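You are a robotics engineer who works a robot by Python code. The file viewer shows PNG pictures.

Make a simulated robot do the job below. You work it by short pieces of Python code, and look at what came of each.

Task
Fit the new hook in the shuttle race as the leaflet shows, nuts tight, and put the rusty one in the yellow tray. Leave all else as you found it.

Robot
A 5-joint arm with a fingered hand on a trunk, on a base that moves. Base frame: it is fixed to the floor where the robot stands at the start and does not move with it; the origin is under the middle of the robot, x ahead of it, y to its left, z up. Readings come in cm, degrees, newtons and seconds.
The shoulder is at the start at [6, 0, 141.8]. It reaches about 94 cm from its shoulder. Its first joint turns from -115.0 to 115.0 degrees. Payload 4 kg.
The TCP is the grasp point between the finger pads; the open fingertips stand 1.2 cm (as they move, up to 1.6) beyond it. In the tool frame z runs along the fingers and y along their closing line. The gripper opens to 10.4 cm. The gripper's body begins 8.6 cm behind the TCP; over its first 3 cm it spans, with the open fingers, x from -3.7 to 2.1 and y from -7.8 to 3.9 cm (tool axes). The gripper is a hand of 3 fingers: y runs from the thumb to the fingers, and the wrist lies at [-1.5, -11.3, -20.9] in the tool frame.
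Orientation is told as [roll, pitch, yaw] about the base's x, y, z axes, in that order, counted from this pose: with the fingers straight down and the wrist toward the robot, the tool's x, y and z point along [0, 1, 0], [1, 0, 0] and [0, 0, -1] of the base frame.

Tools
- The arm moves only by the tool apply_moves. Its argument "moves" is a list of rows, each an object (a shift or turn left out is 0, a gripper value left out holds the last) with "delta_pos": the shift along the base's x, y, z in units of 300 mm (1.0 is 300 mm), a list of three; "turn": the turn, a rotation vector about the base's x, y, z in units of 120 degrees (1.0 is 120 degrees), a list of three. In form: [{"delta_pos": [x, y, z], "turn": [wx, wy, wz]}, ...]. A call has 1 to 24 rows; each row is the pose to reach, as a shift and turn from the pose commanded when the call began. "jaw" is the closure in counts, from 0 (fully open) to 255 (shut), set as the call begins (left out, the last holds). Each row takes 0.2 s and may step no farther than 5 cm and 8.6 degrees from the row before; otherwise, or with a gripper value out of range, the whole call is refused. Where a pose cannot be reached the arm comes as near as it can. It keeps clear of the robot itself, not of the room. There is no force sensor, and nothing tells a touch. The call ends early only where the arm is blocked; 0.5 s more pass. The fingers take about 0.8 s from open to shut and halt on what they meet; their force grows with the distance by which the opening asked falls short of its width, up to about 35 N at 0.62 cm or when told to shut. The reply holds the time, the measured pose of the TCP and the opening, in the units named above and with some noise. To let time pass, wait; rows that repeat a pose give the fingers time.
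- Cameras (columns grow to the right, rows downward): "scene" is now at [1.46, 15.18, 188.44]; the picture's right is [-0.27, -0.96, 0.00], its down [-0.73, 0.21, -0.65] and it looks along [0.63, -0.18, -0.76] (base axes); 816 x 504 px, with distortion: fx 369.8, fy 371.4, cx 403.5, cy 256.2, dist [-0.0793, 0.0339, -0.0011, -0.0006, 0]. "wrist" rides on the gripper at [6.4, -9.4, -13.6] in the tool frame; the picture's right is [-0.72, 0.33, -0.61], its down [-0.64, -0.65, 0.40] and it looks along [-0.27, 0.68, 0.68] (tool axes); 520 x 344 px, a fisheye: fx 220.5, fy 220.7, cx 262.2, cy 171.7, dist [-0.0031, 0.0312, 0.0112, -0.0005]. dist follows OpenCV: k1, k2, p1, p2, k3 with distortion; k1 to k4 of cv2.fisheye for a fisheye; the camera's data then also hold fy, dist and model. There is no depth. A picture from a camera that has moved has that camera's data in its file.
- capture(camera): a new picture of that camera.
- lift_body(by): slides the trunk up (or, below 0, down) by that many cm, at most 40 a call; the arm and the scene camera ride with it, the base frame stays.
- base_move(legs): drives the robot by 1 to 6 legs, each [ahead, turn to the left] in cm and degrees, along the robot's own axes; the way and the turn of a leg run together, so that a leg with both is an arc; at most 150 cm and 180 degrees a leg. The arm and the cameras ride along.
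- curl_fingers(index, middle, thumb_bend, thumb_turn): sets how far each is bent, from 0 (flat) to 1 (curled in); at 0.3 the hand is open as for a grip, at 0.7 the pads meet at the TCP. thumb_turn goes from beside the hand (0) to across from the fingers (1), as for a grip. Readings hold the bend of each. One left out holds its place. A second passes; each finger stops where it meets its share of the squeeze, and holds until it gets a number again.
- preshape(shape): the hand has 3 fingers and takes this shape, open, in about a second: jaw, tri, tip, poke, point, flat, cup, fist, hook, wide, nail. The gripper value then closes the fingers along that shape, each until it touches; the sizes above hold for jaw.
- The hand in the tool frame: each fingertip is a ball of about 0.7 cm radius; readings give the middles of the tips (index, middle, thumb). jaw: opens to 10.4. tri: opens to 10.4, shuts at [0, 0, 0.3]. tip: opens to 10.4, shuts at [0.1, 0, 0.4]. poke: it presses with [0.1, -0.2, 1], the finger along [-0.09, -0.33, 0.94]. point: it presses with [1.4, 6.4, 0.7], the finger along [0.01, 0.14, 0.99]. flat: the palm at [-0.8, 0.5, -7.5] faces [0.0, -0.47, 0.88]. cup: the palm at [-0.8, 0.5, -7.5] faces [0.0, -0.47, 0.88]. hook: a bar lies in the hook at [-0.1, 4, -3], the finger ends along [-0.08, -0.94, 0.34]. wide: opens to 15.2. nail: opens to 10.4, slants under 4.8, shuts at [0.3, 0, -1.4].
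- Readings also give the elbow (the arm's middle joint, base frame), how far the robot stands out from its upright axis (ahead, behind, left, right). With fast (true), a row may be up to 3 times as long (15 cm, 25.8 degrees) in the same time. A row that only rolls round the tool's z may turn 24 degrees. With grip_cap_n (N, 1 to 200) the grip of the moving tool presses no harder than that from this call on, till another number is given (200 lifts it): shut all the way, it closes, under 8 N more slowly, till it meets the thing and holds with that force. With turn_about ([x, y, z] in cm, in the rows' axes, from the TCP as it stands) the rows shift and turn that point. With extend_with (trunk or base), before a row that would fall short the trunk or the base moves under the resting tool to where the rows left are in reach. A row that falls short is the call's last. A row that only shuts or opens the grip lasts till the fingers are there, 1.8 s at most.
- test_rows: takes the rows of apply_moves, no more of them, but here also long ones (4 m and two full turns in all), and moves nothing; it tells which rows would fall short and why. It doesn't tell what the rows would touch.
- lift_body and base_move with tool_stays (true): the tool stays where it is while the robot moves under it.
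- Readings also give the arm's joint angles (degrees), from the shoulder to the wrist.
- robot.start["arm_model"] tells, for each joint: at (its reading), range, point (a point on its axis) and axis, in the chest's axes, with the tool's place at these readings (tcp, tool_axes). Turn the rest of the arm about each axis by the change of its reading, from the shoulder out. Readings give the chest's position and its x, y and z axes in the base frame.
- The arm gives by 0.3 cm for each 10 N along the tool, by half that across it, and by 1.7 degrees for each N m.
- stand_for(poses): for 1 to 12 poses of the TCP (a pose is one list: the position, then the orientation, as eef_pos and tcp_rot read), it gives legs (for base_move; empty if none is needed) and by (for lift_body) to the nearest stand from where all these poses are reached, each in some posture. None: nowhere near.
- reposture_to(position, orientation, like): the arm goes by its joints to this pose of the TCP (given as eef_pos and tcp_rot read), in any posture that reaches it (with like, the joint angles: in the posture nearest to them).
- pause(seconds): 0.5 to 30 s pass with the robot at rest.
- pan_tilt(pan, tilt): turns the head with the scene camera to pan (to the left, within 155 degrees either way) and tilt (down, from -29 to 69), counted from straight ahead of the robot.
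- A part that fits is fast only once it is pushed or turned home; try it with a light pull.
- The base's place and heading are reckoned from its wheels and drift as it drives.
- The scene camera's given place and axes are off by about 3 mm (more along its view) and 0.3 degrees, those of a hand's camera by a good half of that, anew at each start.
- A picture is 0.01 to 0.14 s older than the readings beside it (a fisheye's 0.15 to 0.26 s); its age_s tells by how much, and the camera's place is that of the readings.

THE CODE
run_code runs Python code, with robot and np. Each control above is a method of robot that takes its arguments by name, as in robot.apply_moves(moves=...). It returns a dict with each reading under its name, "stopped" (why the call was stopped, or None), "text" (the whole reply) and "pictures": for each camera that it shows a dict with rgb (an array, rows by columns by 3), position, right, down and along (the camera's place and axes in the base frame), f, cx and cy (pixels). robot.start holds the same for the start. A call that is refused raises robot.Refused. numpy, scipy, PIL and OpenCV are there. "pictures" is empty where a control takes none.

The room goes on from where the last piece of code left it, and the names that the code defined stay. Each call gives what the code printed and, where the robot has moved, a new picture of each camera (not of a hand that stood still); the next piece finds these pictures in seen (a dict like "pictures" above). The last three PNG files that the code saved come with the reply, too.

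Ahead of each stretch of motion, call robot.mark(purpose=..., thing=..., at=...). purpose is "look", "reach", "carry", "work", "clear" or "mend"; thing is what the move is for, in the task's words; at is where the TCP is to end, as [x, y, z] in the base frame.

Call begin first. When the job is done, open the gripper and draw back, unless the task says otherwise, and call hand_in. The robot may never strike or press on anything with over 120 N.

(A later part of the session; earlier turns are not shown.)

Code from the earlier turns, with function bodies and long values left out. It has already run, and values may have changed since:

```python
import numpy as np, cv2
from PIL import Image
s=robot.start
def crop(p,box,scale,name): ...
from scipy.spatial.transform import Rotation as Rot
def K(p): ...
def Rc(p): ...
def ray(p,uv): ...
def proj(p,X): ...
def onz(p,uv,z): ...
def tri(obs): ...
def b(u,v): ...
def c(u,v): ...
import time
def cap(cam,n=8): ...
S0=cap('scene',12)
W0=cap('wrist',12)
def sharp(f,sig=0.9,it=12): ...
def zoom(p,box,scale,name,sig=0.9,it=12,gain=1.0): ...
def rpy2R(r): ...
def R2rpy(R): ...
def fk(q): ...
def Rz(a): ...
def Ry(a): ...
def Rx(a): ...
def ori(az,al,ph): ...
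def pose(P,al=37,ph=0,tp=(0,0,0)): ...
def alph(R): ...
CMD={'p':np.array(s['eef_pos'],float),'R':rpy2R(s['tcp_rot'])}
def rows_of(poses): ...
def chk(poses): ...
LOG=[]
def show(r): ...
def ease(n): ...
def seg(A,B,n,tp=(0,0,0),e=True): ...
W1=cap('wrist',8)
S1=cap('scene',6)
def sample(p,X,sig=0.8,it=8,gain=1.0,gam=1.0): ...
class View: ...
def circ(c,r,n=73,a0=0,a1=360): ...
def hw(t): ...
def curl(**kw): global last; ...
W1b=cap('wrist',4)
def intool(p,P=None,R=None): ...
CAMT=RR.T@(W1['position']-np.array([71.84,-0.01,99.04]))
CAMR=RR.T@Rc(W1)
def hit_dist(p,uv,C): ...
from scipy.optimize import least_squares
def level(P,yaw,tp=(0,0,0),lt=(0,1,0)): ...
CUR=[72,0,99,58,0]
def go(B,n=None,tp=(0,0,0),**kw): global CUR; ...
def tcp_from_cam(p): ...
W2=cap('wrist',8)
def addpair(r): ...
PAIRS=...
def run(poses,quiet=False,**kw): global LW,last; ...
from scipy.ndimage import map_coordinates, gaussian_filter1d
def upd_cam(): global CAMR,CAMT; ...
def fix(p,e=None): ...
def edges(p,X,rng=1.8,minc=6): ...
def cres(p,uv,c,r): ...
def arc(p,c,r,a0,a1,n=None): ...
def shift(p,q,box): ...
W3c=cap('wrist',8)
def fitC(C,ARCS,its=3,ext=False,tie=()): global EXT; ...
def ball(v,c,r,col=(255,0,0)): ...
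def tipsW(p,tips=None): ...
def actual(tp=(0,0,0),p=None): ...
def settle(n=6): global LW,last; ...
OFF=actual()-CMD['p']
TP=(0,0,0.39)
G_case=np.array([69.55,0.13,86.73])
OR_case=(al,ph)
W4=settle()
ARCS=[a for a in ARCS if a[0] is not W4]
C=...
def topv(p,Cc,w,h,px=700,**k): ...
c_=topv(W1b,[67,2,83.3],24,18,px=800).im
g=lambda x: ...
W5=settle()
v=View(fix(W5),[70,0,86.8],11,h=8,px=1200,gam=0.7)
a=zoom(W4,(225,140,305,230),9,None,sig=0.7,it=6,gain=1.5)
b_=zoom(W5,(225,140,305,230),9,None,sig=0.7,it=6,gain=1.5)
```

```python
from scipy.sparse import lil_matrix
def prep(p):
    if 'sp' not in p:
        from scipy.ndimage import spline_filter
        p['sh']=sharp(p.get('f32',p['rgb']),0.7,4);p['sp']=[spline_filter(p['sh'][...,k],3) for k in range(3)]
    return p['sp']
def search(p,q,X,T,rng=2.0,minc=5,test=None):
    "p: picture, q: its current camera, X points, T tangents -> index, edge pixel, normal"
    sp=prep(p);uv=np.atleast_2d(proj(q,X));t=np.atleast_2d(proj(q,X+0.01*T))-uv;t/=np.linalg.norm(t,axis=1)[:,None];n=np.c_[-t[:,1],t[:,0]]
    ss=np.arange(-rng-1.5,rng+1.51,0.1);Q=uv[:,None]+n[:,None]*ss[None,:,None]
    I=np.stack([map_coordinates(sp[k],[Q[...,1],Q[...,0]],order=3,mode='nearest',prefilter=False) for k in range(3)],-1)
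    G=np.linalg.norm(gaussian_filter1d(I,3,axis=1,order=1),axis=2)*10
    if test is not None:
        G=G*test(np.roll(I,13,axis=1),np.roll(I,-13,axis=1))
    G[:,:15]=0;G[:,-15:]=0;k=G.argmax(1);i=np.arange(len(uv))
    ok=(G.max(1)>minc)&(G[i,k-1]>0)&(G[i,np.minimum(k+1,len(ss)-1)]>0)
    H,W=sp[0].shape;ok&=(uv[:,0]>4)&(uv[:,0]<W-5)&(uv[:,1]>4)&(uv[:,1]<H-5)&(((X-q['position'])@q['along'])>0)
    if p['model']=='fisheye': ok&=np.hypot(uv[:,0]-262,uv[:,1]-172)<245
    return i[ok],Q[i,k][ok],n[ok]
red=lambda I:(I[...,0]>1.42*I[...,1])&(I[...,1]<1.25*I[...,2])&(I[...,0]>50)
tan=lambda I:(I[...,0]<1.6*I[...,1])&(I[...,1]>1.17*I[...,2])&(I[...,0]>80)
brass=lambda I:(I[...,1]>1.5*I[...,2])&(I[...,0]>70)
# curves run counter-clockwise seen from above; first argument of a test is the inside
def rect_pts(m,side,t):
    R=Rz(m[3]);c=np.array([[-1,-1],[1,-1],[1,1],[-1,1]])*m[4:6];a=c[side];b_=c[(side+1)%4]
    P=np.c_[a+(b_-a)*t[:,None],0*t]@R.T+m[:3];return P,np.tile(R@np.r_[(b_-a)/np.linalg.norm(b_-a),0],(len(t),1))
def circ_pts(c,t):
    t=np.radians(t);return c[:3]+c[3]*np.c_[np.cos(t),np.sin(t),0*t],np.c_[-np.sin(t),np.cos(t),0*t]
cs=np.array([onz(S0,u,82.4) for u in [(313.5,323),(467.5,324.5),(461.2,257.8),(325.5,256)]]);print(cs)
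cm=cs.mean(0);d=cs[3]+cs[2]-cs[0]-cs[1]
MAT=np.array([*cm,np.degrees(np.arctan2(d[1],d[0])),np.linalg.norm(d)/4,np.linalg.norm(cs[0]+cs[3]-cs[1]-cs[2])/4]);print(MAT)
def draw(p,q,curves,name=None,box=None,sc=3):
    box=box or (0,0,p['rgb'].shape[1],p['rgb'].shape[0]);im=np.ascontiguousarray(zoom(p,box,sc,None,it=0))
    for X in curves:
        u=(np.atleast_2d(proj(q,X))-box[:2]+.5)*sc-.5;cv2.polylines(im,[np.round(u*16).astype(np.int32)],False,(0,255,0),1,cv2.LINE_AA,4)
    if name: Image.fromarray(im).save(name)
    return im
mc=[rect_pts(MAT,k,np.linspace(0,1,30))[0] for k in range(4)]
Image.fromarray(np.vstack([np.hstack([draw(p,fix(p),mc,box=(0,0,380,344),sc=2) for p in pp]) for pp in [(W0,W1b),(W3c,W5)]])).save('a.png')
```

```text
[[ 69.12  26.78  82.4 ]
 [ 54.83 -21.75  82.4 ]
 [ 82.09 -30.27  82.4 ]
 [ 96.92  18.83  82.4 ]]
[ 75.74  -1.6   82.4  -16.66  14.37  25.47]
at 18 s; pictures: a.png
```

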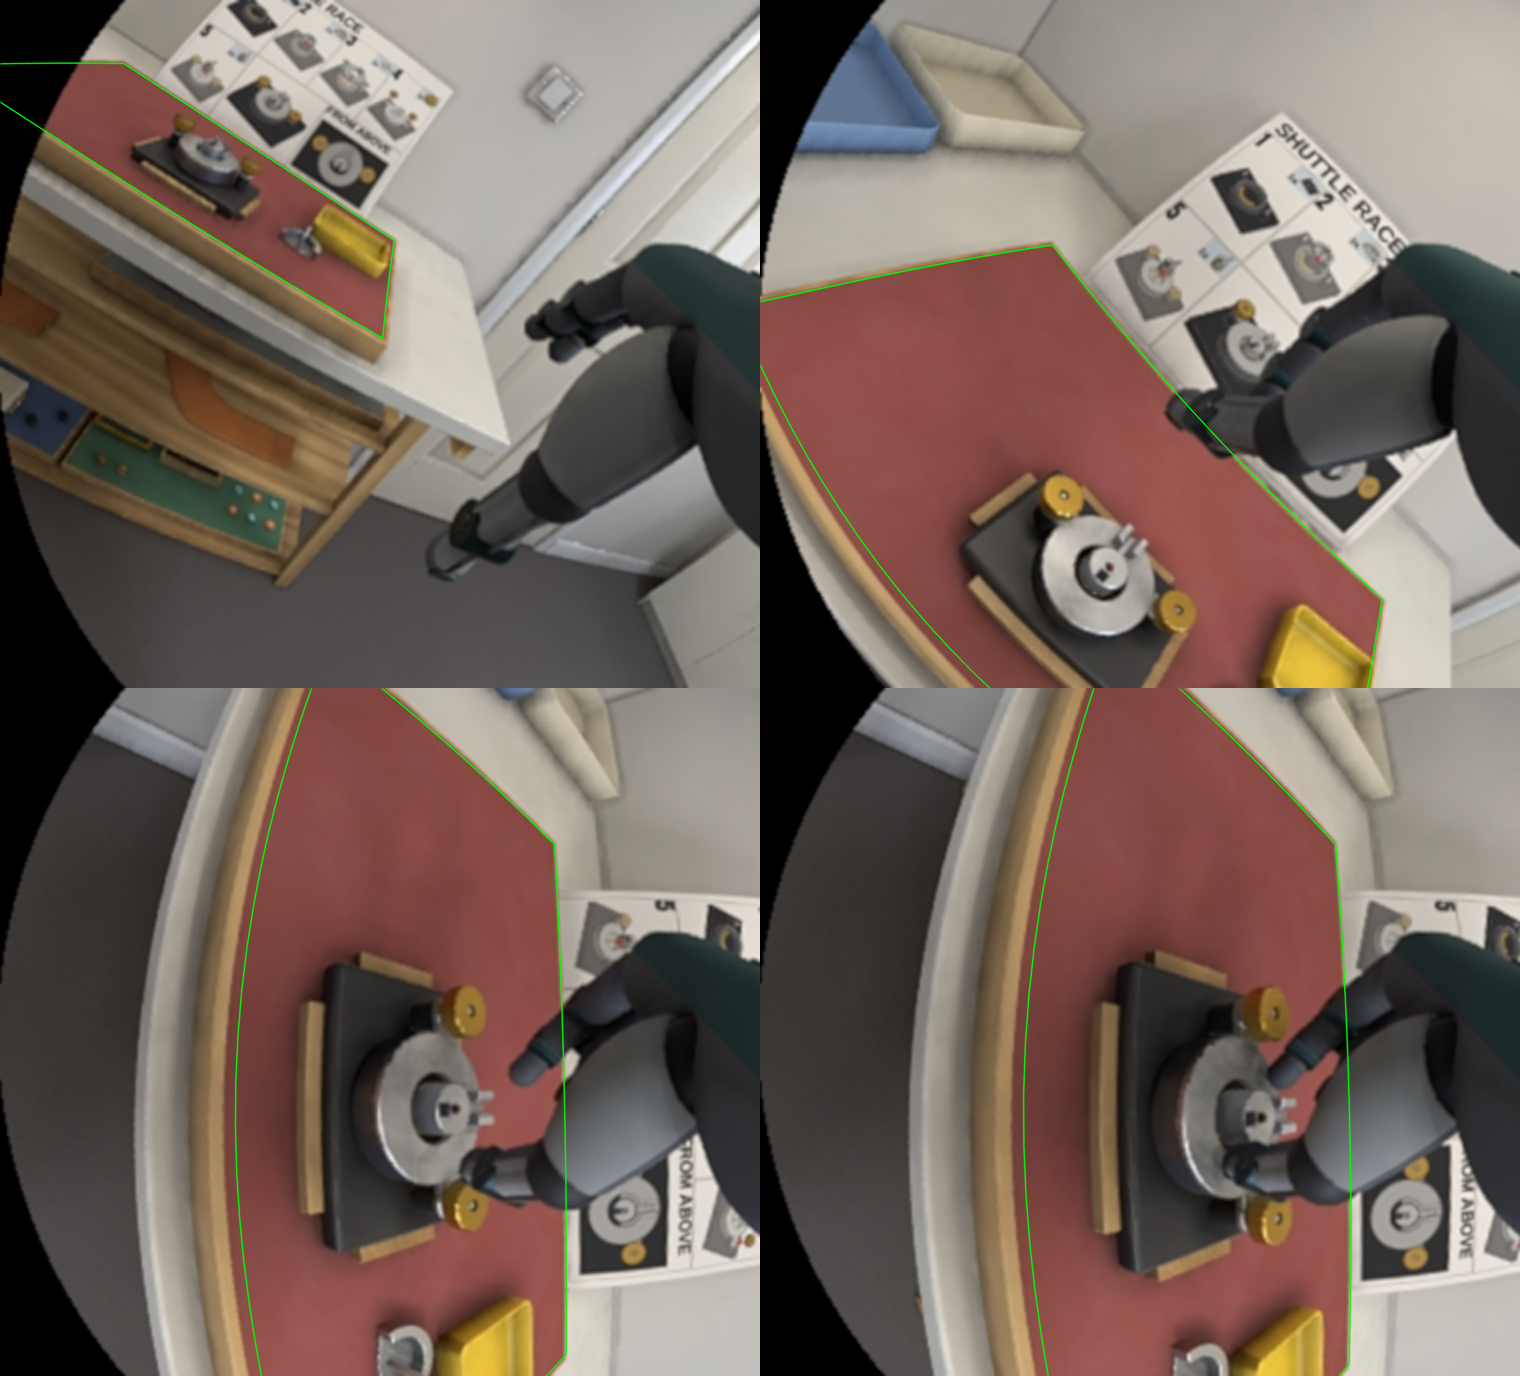

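```python
M={'mat':MAT+np.array([-.15,0,0,0,.1,0]),
   'clL':np.array([71.44,6.71,83.3,-16.7,2.55,.38]),'clR':np.array([67.39,-6.34,83.3,-16.7,2.55,.38]),
   'clF':np.array([64.96,1.52,83.3,-16.7,.38,4.37]),'clB':np.array([74.1,-1.2,83.3,-16.7,.38,4.37])}
M.update({k:v.copy() for k,v in C.items()})
M['ext']=np.zeros(6);M['exts']=np.zeros(6);M['tipr']=np.array([0.6])
class VW:
    def __init__(s,p,arcs=(),extra=(),loose=1.0,tips=None):
        s.p=p;s.arcs=list(arcs);s.d=np.zeros(6);s.loose=loose;s.tips=tips;s.w=p['model']=='fisheye'
        if s.w:
            P,R=tcp_from_cam(p);Ps=[P]+[np.array(e[0],float) for e in extra];Rs=[R]+[e[1] for e in extra]
            s.P=np.mean(Ps,0);s.R=Rot.from_matrix(np.array(Rs)).mean().as_matrix();s.n=len(Ps)
        else: s.P=p['position'];s.R=Rc(p);s.n=1
    def tool(s,d=None):
        d=s.d if d is None else d
        return s.P+d[:3],Rot.from_rotvec(np.radians(d[3:])).as_matrix()@s.R
    def cam(s,m=None,d=None):
        m=m or M;P,R=s.tool(d)
        if s.w: P=P+R@CAMT;R=R@CAMR
        e=m['ext'] if s.w else m['exts']
        q={k:s.p[k] for k in('f','fy','cx','cy','dist','model')};q['position']=P+R@e[:3]
        q['right'],q['down'],q['along']=(R@Rot.from_rotvec(np.radians(e[3:])).as_matrix()).T;return q
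    def pic(s):
        q=dict(s.p);q.update(s.cam());return q
    def pts(s,m,f,d=None):
        if f[0]=='rect': return rect_pts(m[f[1]],f[2],f[3])
        if f[0]=='circ': return circ_pts(m[f[1]],f[3])
        if f[0]=='tip':
            P,R=s.tool(d);c=P+R@np.array(s.tips[0]);v=R.T@(c-(P+R@CAMT));v/=np.linalg.norm(v)
            a=np.array([0,-.6,.8]);a-=v*(a@v);a/=np.linalg.norm(a);b_=np.cross(v,a);t=np.radians(f[3])[:,None];a=R@a;b_=R@b_
            return c+m['tipr'][0]*(np.cos(t)*a+np.sin(t)*b_),-np.sin(t)*a+np.cos(t)*b_
    def measure(s,rng):
        q=s.cam();fs=[]
        for k in range(4): fs.append((('rect','mat',k,np.linspace(.02,.98,40)),lambda a,b:(red(a)&tan(b))|(red(b)&tan(a)),rng*1.5))
        if s.w and np.linalg.norm(q['position']-M['clF'][:3])<40:
          for n in('clL','clR','clF','clB'):
            for k in range(4):
                X,T=rect_pts(M[n],k,np.array([.5]));out=np.cross(T[0],[0,0,1]);v=X[0]-q['position']
                if out@v/np.linalg.norm(v)>0.05:
                    long=(M[n][4]>M[n][5])==(k%2==0)
                    fs.append((('rect',n,k,np.linspace(.08,.92,14) if long else np.linspace(.35,.65,3)),lambda a,b:(tan(a)&(red(b)|(b[...,0]<75)))|(tan(b)&(red(a)|(a[...,0]<75))),rng))
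        for n,a0,a1 in s.arcs:
            c=M[n];az=np.degrees(np.arctan2(c[1]-q['position'][1],c[0]-q['position'][0]))
            fs.append((('circ',n,0,az+np.linspace(a0,a1,max(5,int(abs(a1-a0)*c[3]/12)))),None,rng))
        if s.tips is not None: fs.append((('tip','tipr',0,np.linspace(-85,85,12)),None,rng))
        s.E=[]
        for f,test,rg in fs:
            X,T=s.pts(M,f);i,uv,n=search(s.p,q,X,T,rg,test=test)
            if len(i): s.E.append(((f[0],f[1],f[2],f[3][i]),uv,n))
    def res(s,m,d):
        q=s.cam(m,d)
        X=np.vstack([s.pts(m,f,d)[0] for f,uv,n in s.E]);uv=np.vstack([e[1] for e in s.E]);n=np.vstack([e[2] for e in s.E])
        e=((np.atleast_2d(proj(q,X))-uv)*n).sum(1)/0.6
        e=np.sign(e)*np.sqrt(0.5*np.log1p(e*e/0.5))*1.0
        k=np.sqrt(min(s.n,2.5))/s.loose
        return np.r_[e,d[:3]/0.08*k,d[3:]/0.12*k]
def BA(views,free,rngs=(3,2,1.5),prior=None,quiet=False):
    for rng in rngs:
        for v in views: v.measure(rng)
        x0={k:M[k].copy() for k in free}
        def unpack(x):
            m=dict(M);i=0
            for k in free: m[k]=x[i:i+len(M[k])];i+=len(M[k])
            return m,x[i:].reshape(-1,6)
        def pri(m):
            o=[np.zeros(1)]
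            for k in free:
                if k=='ext': o.append(m[k]/np.array([.13,.13,.25,.17,.17,.17]))
                elif k=='exts': o.append(m[k]/np.array([.25,.25,.5,.3,.3,.3]))
                else: o.append((m[k]-x0[k])/1.0)
            if prior: o.append(np.array(prior(m),float))
            return np.concatenate(o)
        def f(x):
            m,D=unpack(x);return np.concatenate([v.res(m,d) for v,d in zip(views,D)]+[pri(m)])
        x=np.concatenate([M[k] for k in free]+[v.d for v in views]);ng=len(x)-6*len(views)
        sp=lil_matrix((len(f(x)),len(x)),dtype=int);sp[:,:ng]=1;i=0
        for j,v in enumerate(views):
            n=len(v.res(M,v.d));sp[i:i+n,ng+6*j:ng+6*j+6]=1;i+=n
        from scipy.optimize._numdiff import approx_derivative,group_columns
        grp=group_columns(sp)
        o=least_squares(f,x,jac=lambda x:approx_derivative(f,x,method='2-point',abs_step=1e-4,sparsity=(sp,grp)).toarray(),max_nfev=15)
        m,D=unpack(o.x)
        for k in free: M[k]=m[k].copy()
        for v,d in zip(views,D): v.d=d.copy()
    sd=np.sqrt(np.diag(np.linalg.pinv(o.jac.T@o.jac)));i=0
    if not quiet:
        for k in free: print(k,np.round(M[k],3).tolist(),'+-',sd[i:i+len(M[k])]);i+=len(M[k])
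        for v in views: print('  d',v.d,'rms px',round(0.6*np.sqrt(np.mean(v.res(M,v.d)[:-6]**2)),2),len(v.res(M,v.d)))
def ar(p): return [a[1:] for a in ARCS if a[0] is p]
upd_cam()
A45=[('nutL',-90,90),('nutL',130,230),('nutR',-90,10),('nutR',130,230),('case',40,230),('ring',100,200),('hole',70,130)]
rd=lambda p,r:(p,rpy2R(r))
v0=VW(W0,ar(W0),[rd(s['eef_pos'],s['tcp_rot'])])
v1=VW(W1b,ar(W1b),[rd([71.83,-.02,98.99],[-.1,-20.9,-1.4])])
v1a=VW(W1,ar(W1b),[rd([71.84,-.01,99.04],[-.1,-20.9,-1.4])],loose=1.5)
v2=VW(W2,[a for a in ar(W1b) if a[0]!='nutR' and a[1]!=-50],loose=3,tips=[[-0.05,2.56,0.43]])
v3=VW(W3c,ar(W3c),[rd([69.68,-.03,89.68],[-25.8,.1,31])],tips=[[-0.05,2.56,0.43]])
v5=VW(W5,A45,[rd([69.55,.32,87.32],[-25.7,0,31.2]),tcp_from_cam(W4),rd([69.55,.4,87.45],[-25.7,-.2,31.1])],tips=[[-0.02,2.36,0.36]])
vs0=VW(S0,[('nutL',-90,90),('nutR',-90,90),('ring',100,260)]);vs1=VW(S1,[('nutL',-90,90),('nutR',-90,90),('ring',100,260)])
def pr0(m):
    return np.r_[(m['ring'][:3]-m['hole'][:3])/.005,[(m[k][2]-m['clF'][2])/.01 for k in('clL','clR','clB')],[(m[k][3]-m['clF'][3])/.05 for k in('clL','clR','clB')],(m['nutL'][2:]-m['nutR'][2:])/.01,
      (m['clL'][4:]-m['clR'][4:])/.01,(m['clF'][4:]-m['clB'][4:])/.01,(m['clF'][4]-m['clL'][5])/.01,(m['clF'][4]-.38)/.05]
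VIEWS=[v0,v1,v2,v3,v5,vs0,vs1]
t=time.time();BA(VIEWS,list(M),prior=pr0,rngs=(3,2.5,1.5));print(time.time()-t)
```

```text
mat [74.977, -1.508, 82.706, -16.878, 14.355, 25.342] +- [0.15 0.07 0.11 0.13 0.05 0.07]
clL [71.271, 6.679, 83.458, -16.773, 2.495, 0.38] +- [0.49 0.16 0.11 0.2  0.51 0.05]
clR [67.351, -6.275, 83.459, -16.776, 2.495, 0.38] +- [0.49 0.17 0.11 0.2  0.51 0.05]
clF [64.732, 1.587, 83.459, -16.775, 0.38, 4.369] +- [0.14 0.06 0.11 0.2  0.05 0.02]
clB [73.842, -1.125, 83.459, -16.775, 0.38, 4.369] +- [0.16 0.07 0.11 0.21 0.05 0.02]
nutL [71.415, 4.163, 87.357, 1.167] +- [0.14 0.06 0.1  0.01]
nutR [68.828, -4.253, 87.359, 1.172] +- [0.14 0.07 0.1  0.01]
case [69.22, 0.232, 87.174, 1.118] +- [0.14 0.06 0.11 0.01]
ring [69.321, 0.197, 85.988, 3.408] +- [0.14 0.06 0.1  0.01]
hole [69.322, 0.198, 85.989, 1.607] +- [0.14 0.06 0.1  0.01]
ext [-0.04, 0.128, -0.219, -0.061, -0.002, 0.119] +- [0.04 0.05 0.14 0.11 0.09 0.08]
exts [0.008, -0.029, 0.062, -0.208, 0.103, -0.051] +- [0.23 0.21 0.31 0.13 0.14 0.18]
tipr [0.661] +- [0.02]
  d [ 0.01  0.    0.01  0.03 -0.02 -0.02] rms px 0.2 83
  d [ 0.02  0.03  0.02  0.01  0.01 -0.  ] rms px 0.2 250
  d [ 0.14  0.14  0.03 -0.05 -0.52 -0.06] rms px 0.2 238
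  d [-0.03  0.02 -0.04  0.01 -0.    0.03] rms px 0.26 233
  d [ 0.   -0.05  0.01 -0.03  0.01 -0.  ] rms px 0.23 189
  d [ 0.   -0.    0.   -0.01  0.02  0.  ] rms px 0.17 119
  d [-0.   -0.   -0.   -0.    0.02 -0.01] rms px 0.17 88
44.03505563735962
at 18 s; pictures: none, as the robot has not moved
```

```python
EXT=M['ext'].copy()
P5,R5=v5.tool();TP=np.array([0,0,0.32]);now=P5+R5@TP;print(now,'cmd',CMD['p']+CMD['R']@TP)
OFF=now-(CMD['p']+CMD['R']@TP);print(OFF)
G_case=np.array([69.25,0.22,now[2]+0.04])
r=go([*(G_case-OFF),*OR_case],n=2,tp=TP)
robot.mark(purpose='work',thing='bobbin case',at=list(G_case))
def grip(jaw,cap_n=None,**k):
    kw={'jaw':jaw}
    if cap_n: kw['grip_cap_n']=cap_n
    return run([(CMD['p'],CMD['R'])],**kw,**k)
r=grip(255,8)
W6=settle();show(last)
def look(W,Cc,w=11,h=8,arcs=(),circs=(),name='a.png',px=1200,gam=0.8,tips=True,loose=1.0):
    vw=VW(W,arcs,[rd(last['eef_pos'],last['tcp_rot'])],loose=loose)
    BA([vw],[],rngs=(3,1.5),quiet=True);P,R=vw.tool()
    print('tool',P,R2rpy(R),'d',vw.d,'off cmd',P-CMD['p'],'rms',round(0.6*np.sqrt(np.mean(vw.res(M,vw.d)[:-6]**2)),2))
    v=View(vw.pic(),Cc,w,h=h,px=px,gam=gam)
    if tips:
        for t in np.array(last['fingertips'])[[0,2]]: ball(v,P+R@t,0.7)
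    for n in circs: v.line(circ(M[n][:3],M[n][3]))
    if name: v.save(name)
    vw.v=v;return vw
v6=look(W6,[69.5,0,86.8],arcs=[a for a in A45 if a[0]!='case'],circs=['case','nutL','ring'])
```

```text
[69.6   0.22 87.11] cmd [69.69  0.34 87.06]
[-0.09 -0.12  0.05]
t 18.4 stopped None pos [69.14, 0.36, 87.53] rot [-25.6, 0.0, 31.2] open 3.58 tips [[0.05, 2.23, 0.27], [-0.83, -0.35, -4.68], [-0.05, -2.46, 0.32]] bend [0.57, 0.93, 0.57, 1.0] q [-1.2, 54.2, 0.0, 98.1, 0.0, -16.2, -38.6]
  cmd [69.27  0.45 87.38] [-25.61   0.    31.17] err [-0.13 -0.09  0.15] [0.   0.   0.03]
  by camera [69.09  0.38 87.35] err [-0.17 -0.08 -0.03] [-0.07  0.03  0.04]
t 19.3 stopped None pos [69.23, 0.43, 87.47] rot [-25.7, -0.1, 31.2] open 1.36 tips [[-0.01, 1.58, 0.48], [-0.83, -0.35, -4.68], [-0.02, -1.74, 0.25]] bend [0.61, 0.93, 0.63, 1.0] q [-1.3, 54.1, 0.0, 98.1, 0.0, -16.3, -38.6]
  cmd [69.27  0.45 87.38] [-25.61   0.    31.17] err [-0.04 -0.02  0.09] [-0.03 -0.13  0.03]
  by camera [69.14  0.39 87.51] err [-0.12 -0.07  0.12] [-0.03 -0.12 -0.04]
t 19.8 stopped None pos [69.18, 0.24, 87.45] rot [-25.6, 0.0, 31.2] open 1.81 tips [[-0.01, 1.52, 0.42], [-0.93, -0.3, -5.13], [-0.02, -1.74, 0.25]] bend [0.63, 0.95, 0.62, 1.0] q [-1.2, 54.2, 0.0, 98.1, 0.0, -16.2, -38.6]
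  cmd [69.27  0.45 87.38] [-25.61   0.    31.17] err [-0.09 -0.21  0.07] [0.   0.   0.03]
tool [69.16  0.34 87.41] [-25.64   0.03  31.17] d [ 0.04  0.08 -0.07 -0.   -0.   -0.  ] off cmd [-0.1  -0.12  0.02] rms 0.24
at 20 s; pictures: scene, wrist, a.png
```

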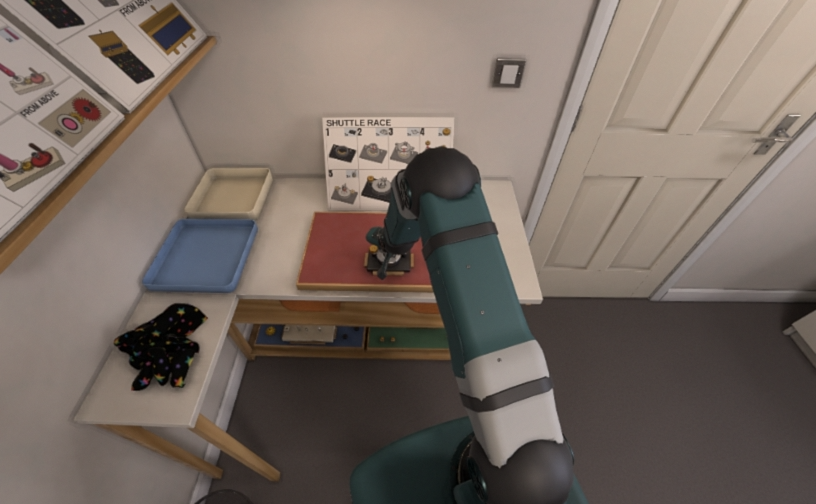

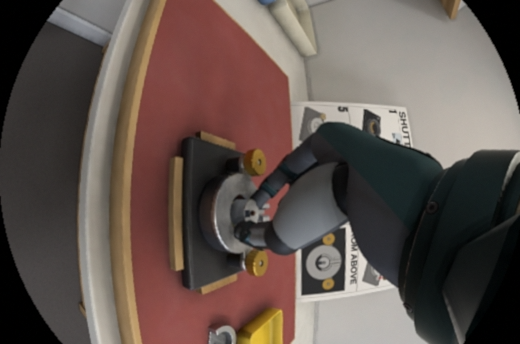

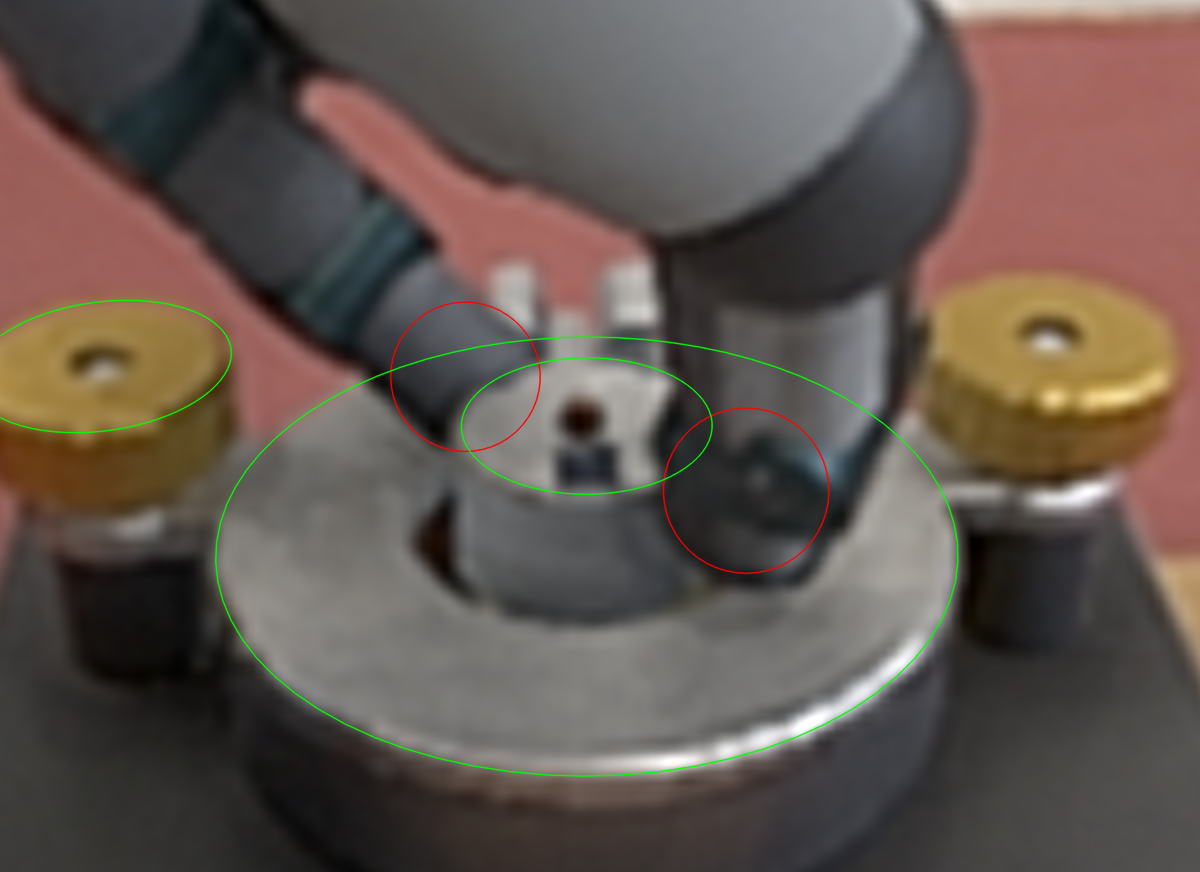

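```python
CASE_SEAT=list(CUR);CASE_SEAT_TOOL=v6.tool();print(CASE_SEAT)
robot.mark(purpose='carry',thing='bobbin case',at=list(G_case+[0,0,3.5]))
r=go([*(np.array(CUR[:3])+[0,0,3.5]),*OR_case],n=8,tp=TP)
W7=settle();show(last)
A7=[('nutL',-90,90),('nutL',130,230),('nutR',-90,10),('nutR',130,230),('ring',100,200),('hole',70,290)]
v7=look(W7,[69.3,0.2,88],w=12,h=10,arcs=A7,circs=['nutL','ring'])
```

```text
[np.float64(69.33690563648048), np.float64(0.3362375876385535), np.float64(87.0952437169899), np.float64(43.92887145428072), np.float64(-38.53118846770074)]
t 21.7 stopped None pos [69.06, 0.41, 90.99] rot [-25.6, 0.0, 31.2] open 1.86 tips [[-0.01, 1.52, 0.42], [-0.79, -0.2, -5.88], [0.01, -1.68, 0.22]] bend [0.64, 1.0, 0.62, 1.0] q [-1.3, 49.4, 0.0, 100.1, 0.0, -13.4, -38.5]
  cmd [69.27  0.45 90.88] [-25.61   0.    31.17] err [-0.21 -0.04  0.11] [0.   0.   0.03]
  by camera [69.06  0.4  90.87] err [-0.21 -0.06 -0.02] [-0.03  0.03 -0.04]
t 22.2 stopped None pos [69.09, 0.4, 90.97] rot [-25.6, 0.0, 31.2] open 1.86 tips [[-0.01, 1.52, 0.42], [-0.79, -0.2, -5.88], [0.01, -1.68, 0.22]] bend [0.64, 1.0, 0.62, 1.0] q [-1.3, 49.4, 0.0, 100.1, 0.0, -13.4, -38.5]
  cmd [69.27  0.45 90.88] [-25.61   0.    31.17] err [-0.18 -0.05  0.09] [0.   0.   0.03]
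tool [69.1   0.38 90.86] [-25.61   0.03  31.15] d [ 0.02 -0.01 -0.05 -0.01 -0.01 -0.01] off cmd [-0.16 -0.07 -0.02] rms 0.23
at 22 s; pictures: scene, wrist, a.png
```

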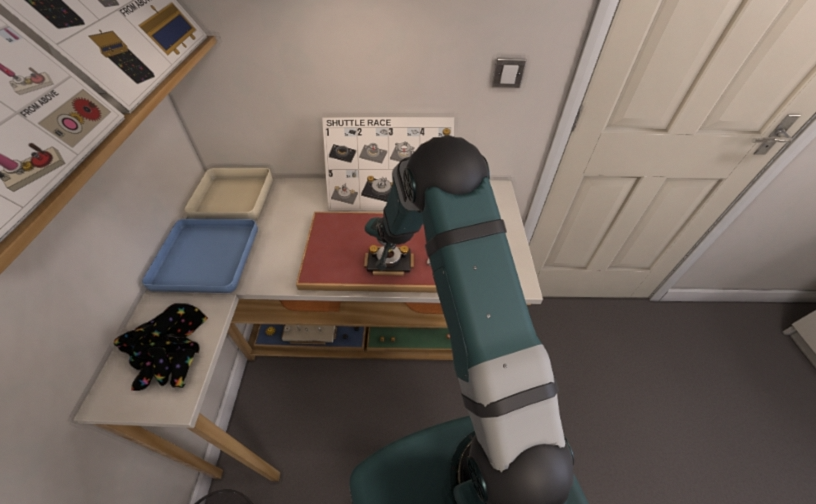

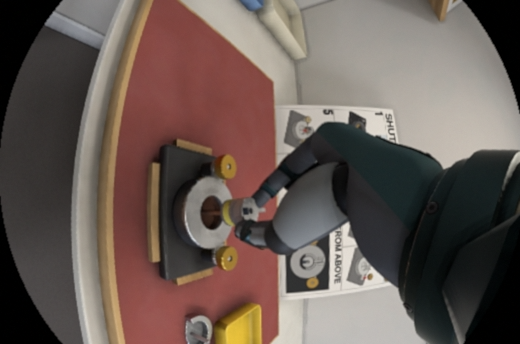

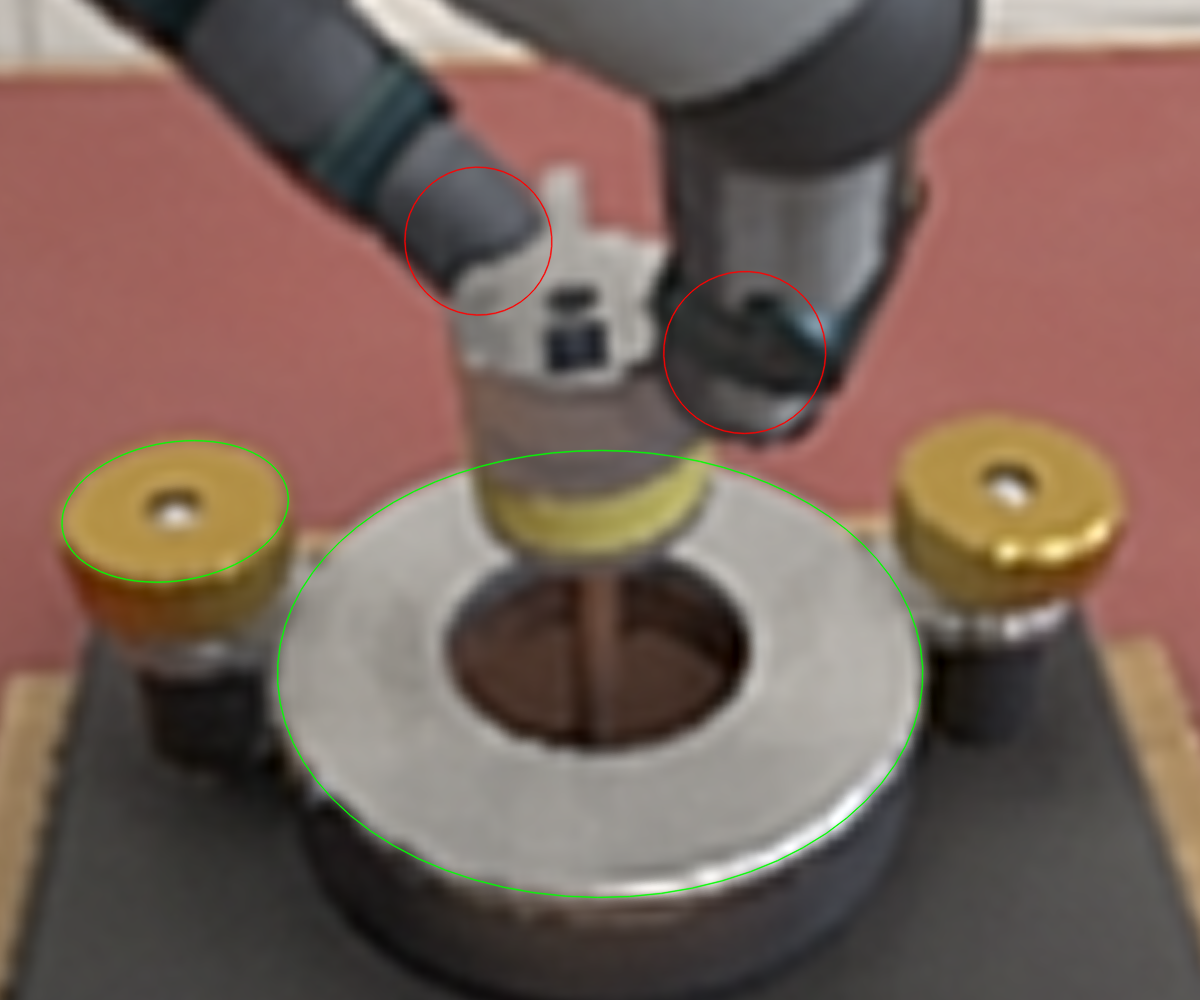

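```python
robot.mark(purpose='carry',thing='bobbin case',at=[69.3,0.2,90.9])
r=robot.base_move(legs=[[10,0]],tool_stays=True);last=r;print(r['text'])
W8=settle();print(last['text']);print(tcp_from_cam(W8)[0],R2rpy(tcp_from_cam(W8)[1]),shift(W7,W8,(150,130,215,290)))
```

```text
time: 25.2
eef_pos: [69.19, 0.44, 90.96]
tcp_rot: [-25.5, -0.1, 31.3]
opening: 1.86
shape: tip
bend: [0.64, 1.0, 0.62, 1.0]
fingertips: [[-0.01, 1.52, 0.42], [-0.79, -0.2, -5.88], [0.01, -1.68, 0.22]]
joint angles: [-1.5, 40.9, 0.0, 121.2, 0.0, -26.1, -38.4]
elbow: [41.38, 1.09, 142.98]
trunk travel left (down, up): [-71.1, 27.9]
robot x, y, heading: [10.07, 0.19, -0.1]
stands out: [62.3, 28.6, 32.6, 32.6]
chest position: [10.05, -0.01, 119.84]
chest axes: [[1.0, 0.0004, -0.0001], [-0.0004, 1.0, -0.0001], [0.0001, 0.0001, 1.0]]
head pan, tilt: [-15.8, 49.4]
time: 25.7
eef_pos: [69.18, 0.43, 90.96]
tcp_rot: [-25.5, -0.1, 31.2]
opening: 1.86
shape: tip
bend: [0.64, 1.0, 0.62, 1.0]
fingertips: [[-0.01, 1.52, 0.42], [-0.79, -0.2, -5.88], [0.01, -1.68, 0.22]]
joint angles: [-1.5, 40.9, 0.0, 121.2, 0.0, -26.1, -38.4]
elbow: [41.38, 1.09, 142.98]
trunk travel left (down, up): [-71.1, 27.9]
robot x, y, heading: [10.06, 0.19, -0.1]
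stands out: [62.3, 28.6, 32.6, 32.6]
chest position: [10.04, -0.01, 119.84]
chest axes: [[1.0, 0.0004, -0.0001], [-0.0004, 1.0, -0.0001], [0.0001, 0.0001, 1.0]]
head pan, tilt: [-15.8, 49.4]
[69.19  0.4  90.86] [-25.59  -0.02  31.33] [-1.04  0.53]
at 26 s; pictures: scene, wrist
```

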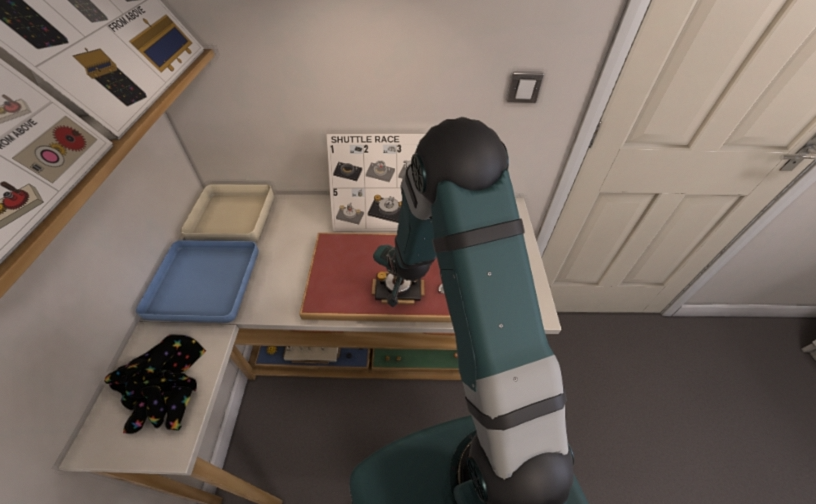

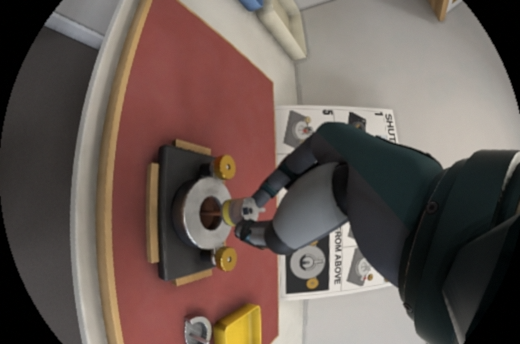

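```python
J1=np.array([16.04,-0.01])
az,al,ph=alph(CMD['R']);print(az,al,ph,R2rpy(pose(CMD['p'],al,ph)[1]))
v8=look(W8,[69.3,0.2,89.6],w=7,h=6,arcs=A7,tips=False,name=None,loose=2)
P8,R8=v8.tool();P6,R6=v6.tool()
top=P8+R8@R6.T@(M['case'][:3]-P6);print(top)
v=v8.v;v.line(circ(top,1.15)).line(circ(top-[0,0,2.2],1.15),(0,200,255)).line(circ(top-[0,0,1.5],1.15),(255,0,255)).dot([top,top-[0,0,2.2]]).dot([[69.28,0.2,z] for z in(85,86,87)],(255,255,0)).save('a.png')
v=View(v6.pic(),[69.3,0.2,86.1],7,h=6,px=1200,gam=0.8);top=M['case'][:3]
v.line(circ(top,1.15)).line(circ(top-[0,0,1.5],1.15),(255,0,255)).dot([top]).save('b.png')
```

```text
1.3318281675204424 43.928871454280696 -38.53118846770074 [-25.61   0.    31.43]
tool [69.22  0.39 90.87] [-25.61  -0.12  31.27] d [ 0.03 -0.03 -0.04 -0.02 -0.08  0.01] off cmd [-0.05 -0.06 -0.01] rms 0.23
[69.28  0.29 90.64]
at 26 s; pictures: a.png, b.png
```

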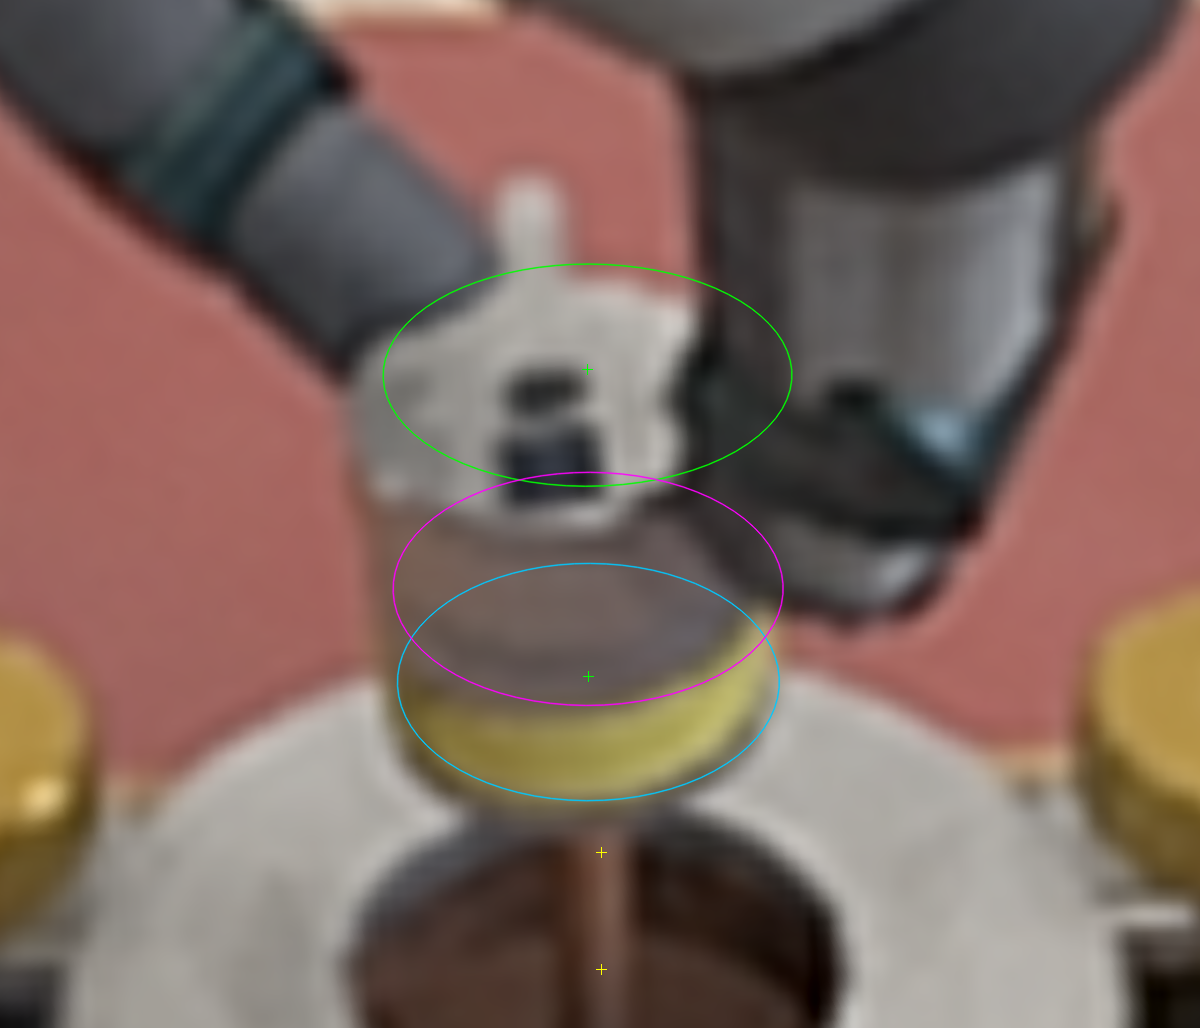

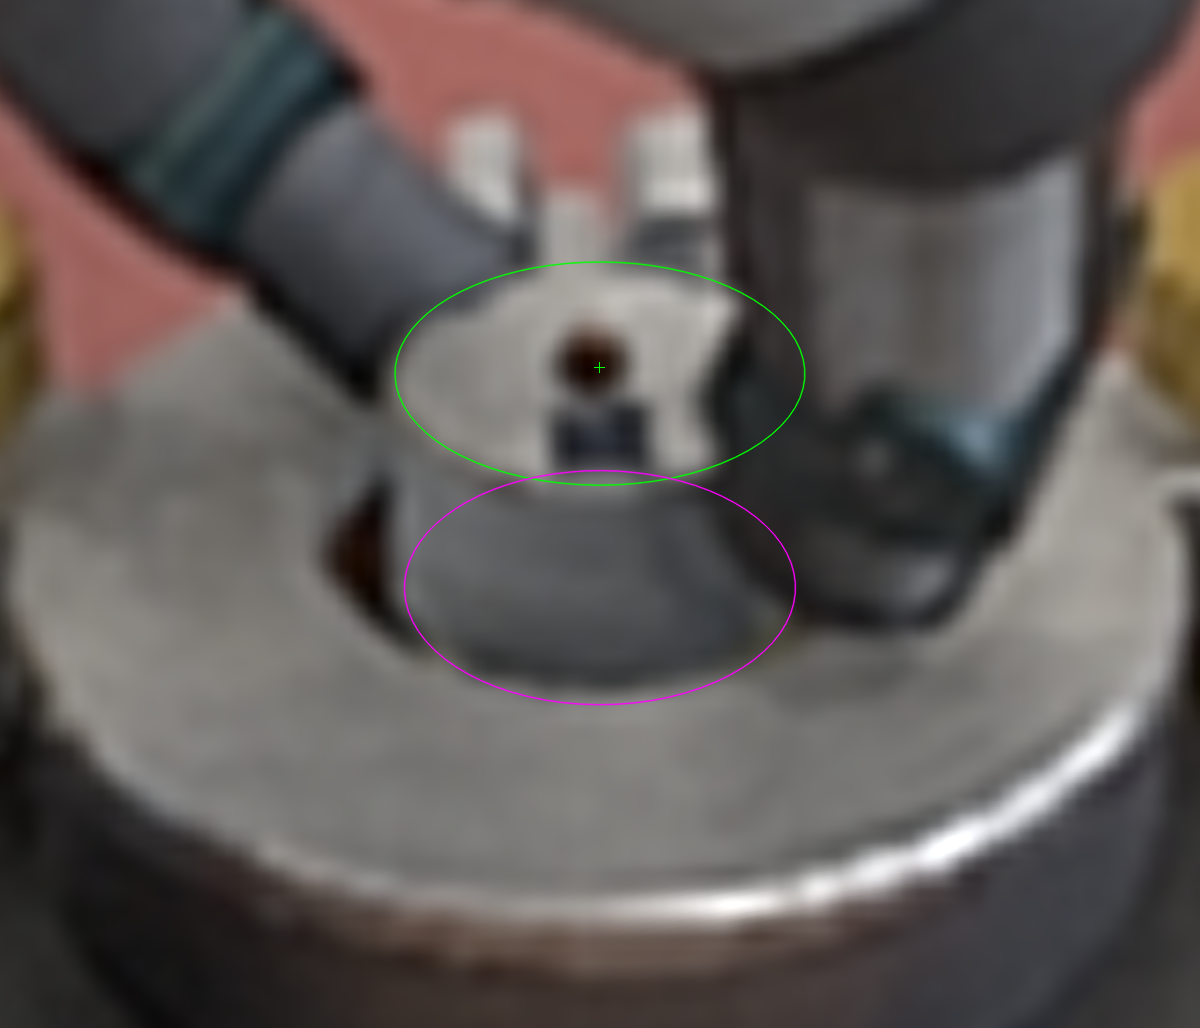

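```python
def path(pts,ns,tp=(0,0,0)):
    "smooth way through waypoints [x,y,z,alpha,phi]; ns rows for each stretch"
    from scipy.interpolate import PchipInterpolator
    A=list(CUR);A[:3]=CMD['p']+CMD['R']@np.array(tp,float)
    T=np.r_[0,np.cumsum(ns)];f=PchipInterpolator(T,np.array([A]+[list(p) for p in pts],float))
    return [pose(f(t)[:3],*f(t)[3:5],tp=tp) for t in range(1,T[-1]+1)]
def gop(pts,ns,tp=(0,0,0),**kw):
    global CUR
    ps=path(pts,ns,tp);c=chk(ps);assert c[1][0]<5 and c[1][1]<8.6,c
    r=run(ps,**kw);CUR=list(pts[-1]);return r
z0=CUR[2];PARK_case=np.array([73,22,z0-5.6])
robot.mark(purpose='carry',thing='bobbin case',at=list(PARK_case))
r=gop([[70.5,7,z0+0.8,*OR_case],[73,22,z0-2.5,*OR_case],[73,22,z0-5.2,*OR_case]],[3,6,4],tp=TP)
W9=settle()
v9=look(W9,[73,22,84],w=8,h=6,tips=False,name=None)
P9,R9=v9.tool();top9=P9+R9@R8.T@(np.array([69.33,0.48,90.55])-P8);print(top9)
v9.v.line(circ(top9,1.15)).line(circ(top9-[0,0,2.2],1.15),(0,200,255)).line(circ([*top9[:2],82.7],1.15),(255,255,0)).save('a.png')
```

```text
t 28.7 stopped None pos [72.86, 22.1, 85.81] rot [-25.5, -0.1, 51.8] open 1.86 tips [[-0.01, 1.52, 0.42], [-0.79, -0.2, -5.88], [0.1, -1.69, 0.2]] bend [0.64, 1.0, 0.62, 1.0] q [-22.2, 54.7, 0.0, 102.1, 0.0, -20.8, -38.3]
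  cmd [72.89 22.09 85.68] [-25.61   0.    52.03] err [-0.03  0.01  0.13] [ 0.14  0.02 -0.23]
  by camera [72.94 22.04 85.6 ] err [ 0.05 -0.05 -0.08] [ 0.07 -0.02 -0.15]
tool [72.86 21.95 85.65] [-25.55  -0.13  51.82] d [-0.02 -0.09 -0.05 -0.01  0.   -0.01] off cmd [-0.03 -0.14 -0.03] rms 0.21
[72.94 22.07 85.33]
at 29 s; pictures: scene, wrist, a.png
```

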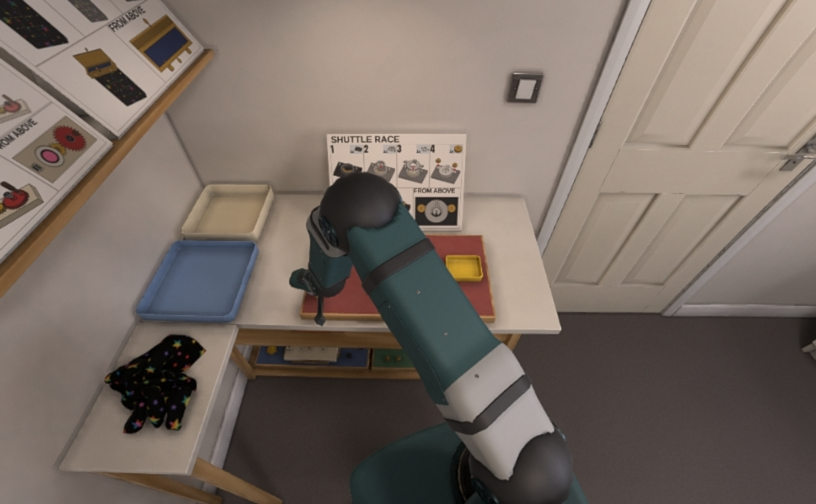

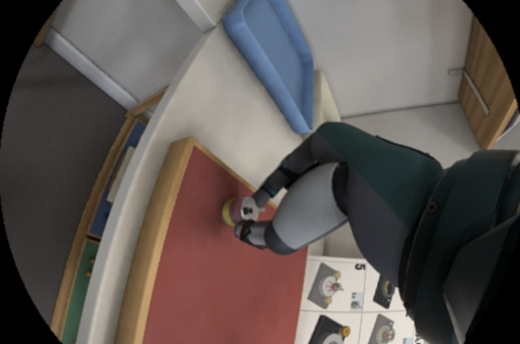

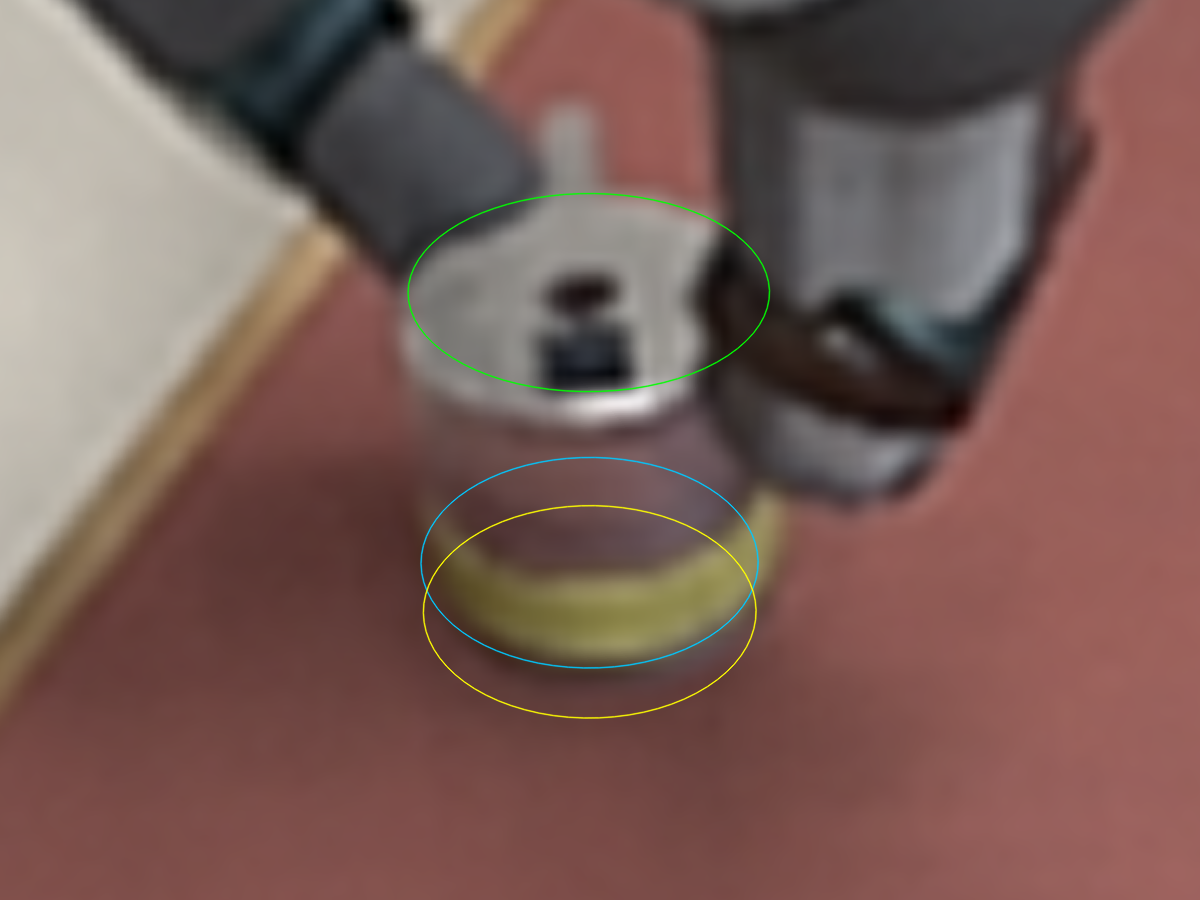

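```python
r=go([73,22,z0-5.6,*OR_case],n=2,tp=TP)
W9b=settle(4);print(shift(W9,W9b,(222,197,250,225)))
robot.mark(purpose='clear',thing='bobbin case',at=[73,22,92])
r=grip(165)
W10=settle();CASE_PARK=list(CUR)
v10=look(W10,[73,22,84],w=8,h=6,tips=True,name=None)
top=np.array([72.94,22.07,84.9])
v10.v.line(circ(top,1.15)).line(circ([*top[:2],82.7],1.15),(255,255,0)).save('a.png')
```

```text
t 29.9 stopped None pos [72.77, 22.0, 85.44] rot [-25.5, -0.2, 51.8] open 1.89 tips [[-0.01, 1.52, 0.42], [-0.79, -0.2, -5.88], [-0.02, -1.73, 0.18]] bend [0.64, 1.0, 0.62, 1.0] q [-22.2, 55.2, 0.0, 101.9, 0.0, -21.1, -38.3]
  cmd [72.89 22.09 85.28] [-25.61   0.    52.03] err [-0.12 -0.09  0.16] [ 0.22 -0.04 -0.23]
  by camera [72.9  22.1  85.29] err [0.01 0.02 0.01] [ 0.23  0.02 -0.15]
[ 0.94 -0.24]
t 31.9 stopped None pos [72.76, 22.0, 85.41] rot [-25.5, -0.2, 51.8] open 3.75 tips [[-0.09, 2.48, 0.39], [-0.91, -0.31, -4.81], [-0.06, -2.58, 0.31]] bend [0.55, 0.93, 0.55, 1.0] q [-22.2, 55.3, 0.0, 101.9, 0.0, -21.2, -38.3]
  cmd [72.89 22.09 85.28] [-25.61   0.    52.03] err [-0.13 -0.09  0.13] [ 0.22 -0.04 -0.23]
  by camera [72.88 22.11 85.26] err [-0.01  0.03 -0.02] [ 0.22  0.03 -0.14]
tool [72.82 21.97 85.31] [-25.49  -0.16  51.86] d [ 0.   -0.09 -0.03 -0.02 -0.    0.01] off cmd [-0.07 -0.12  0.02] rms 0.21
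at 32 s; pictures: scene, wrist, a.png
```

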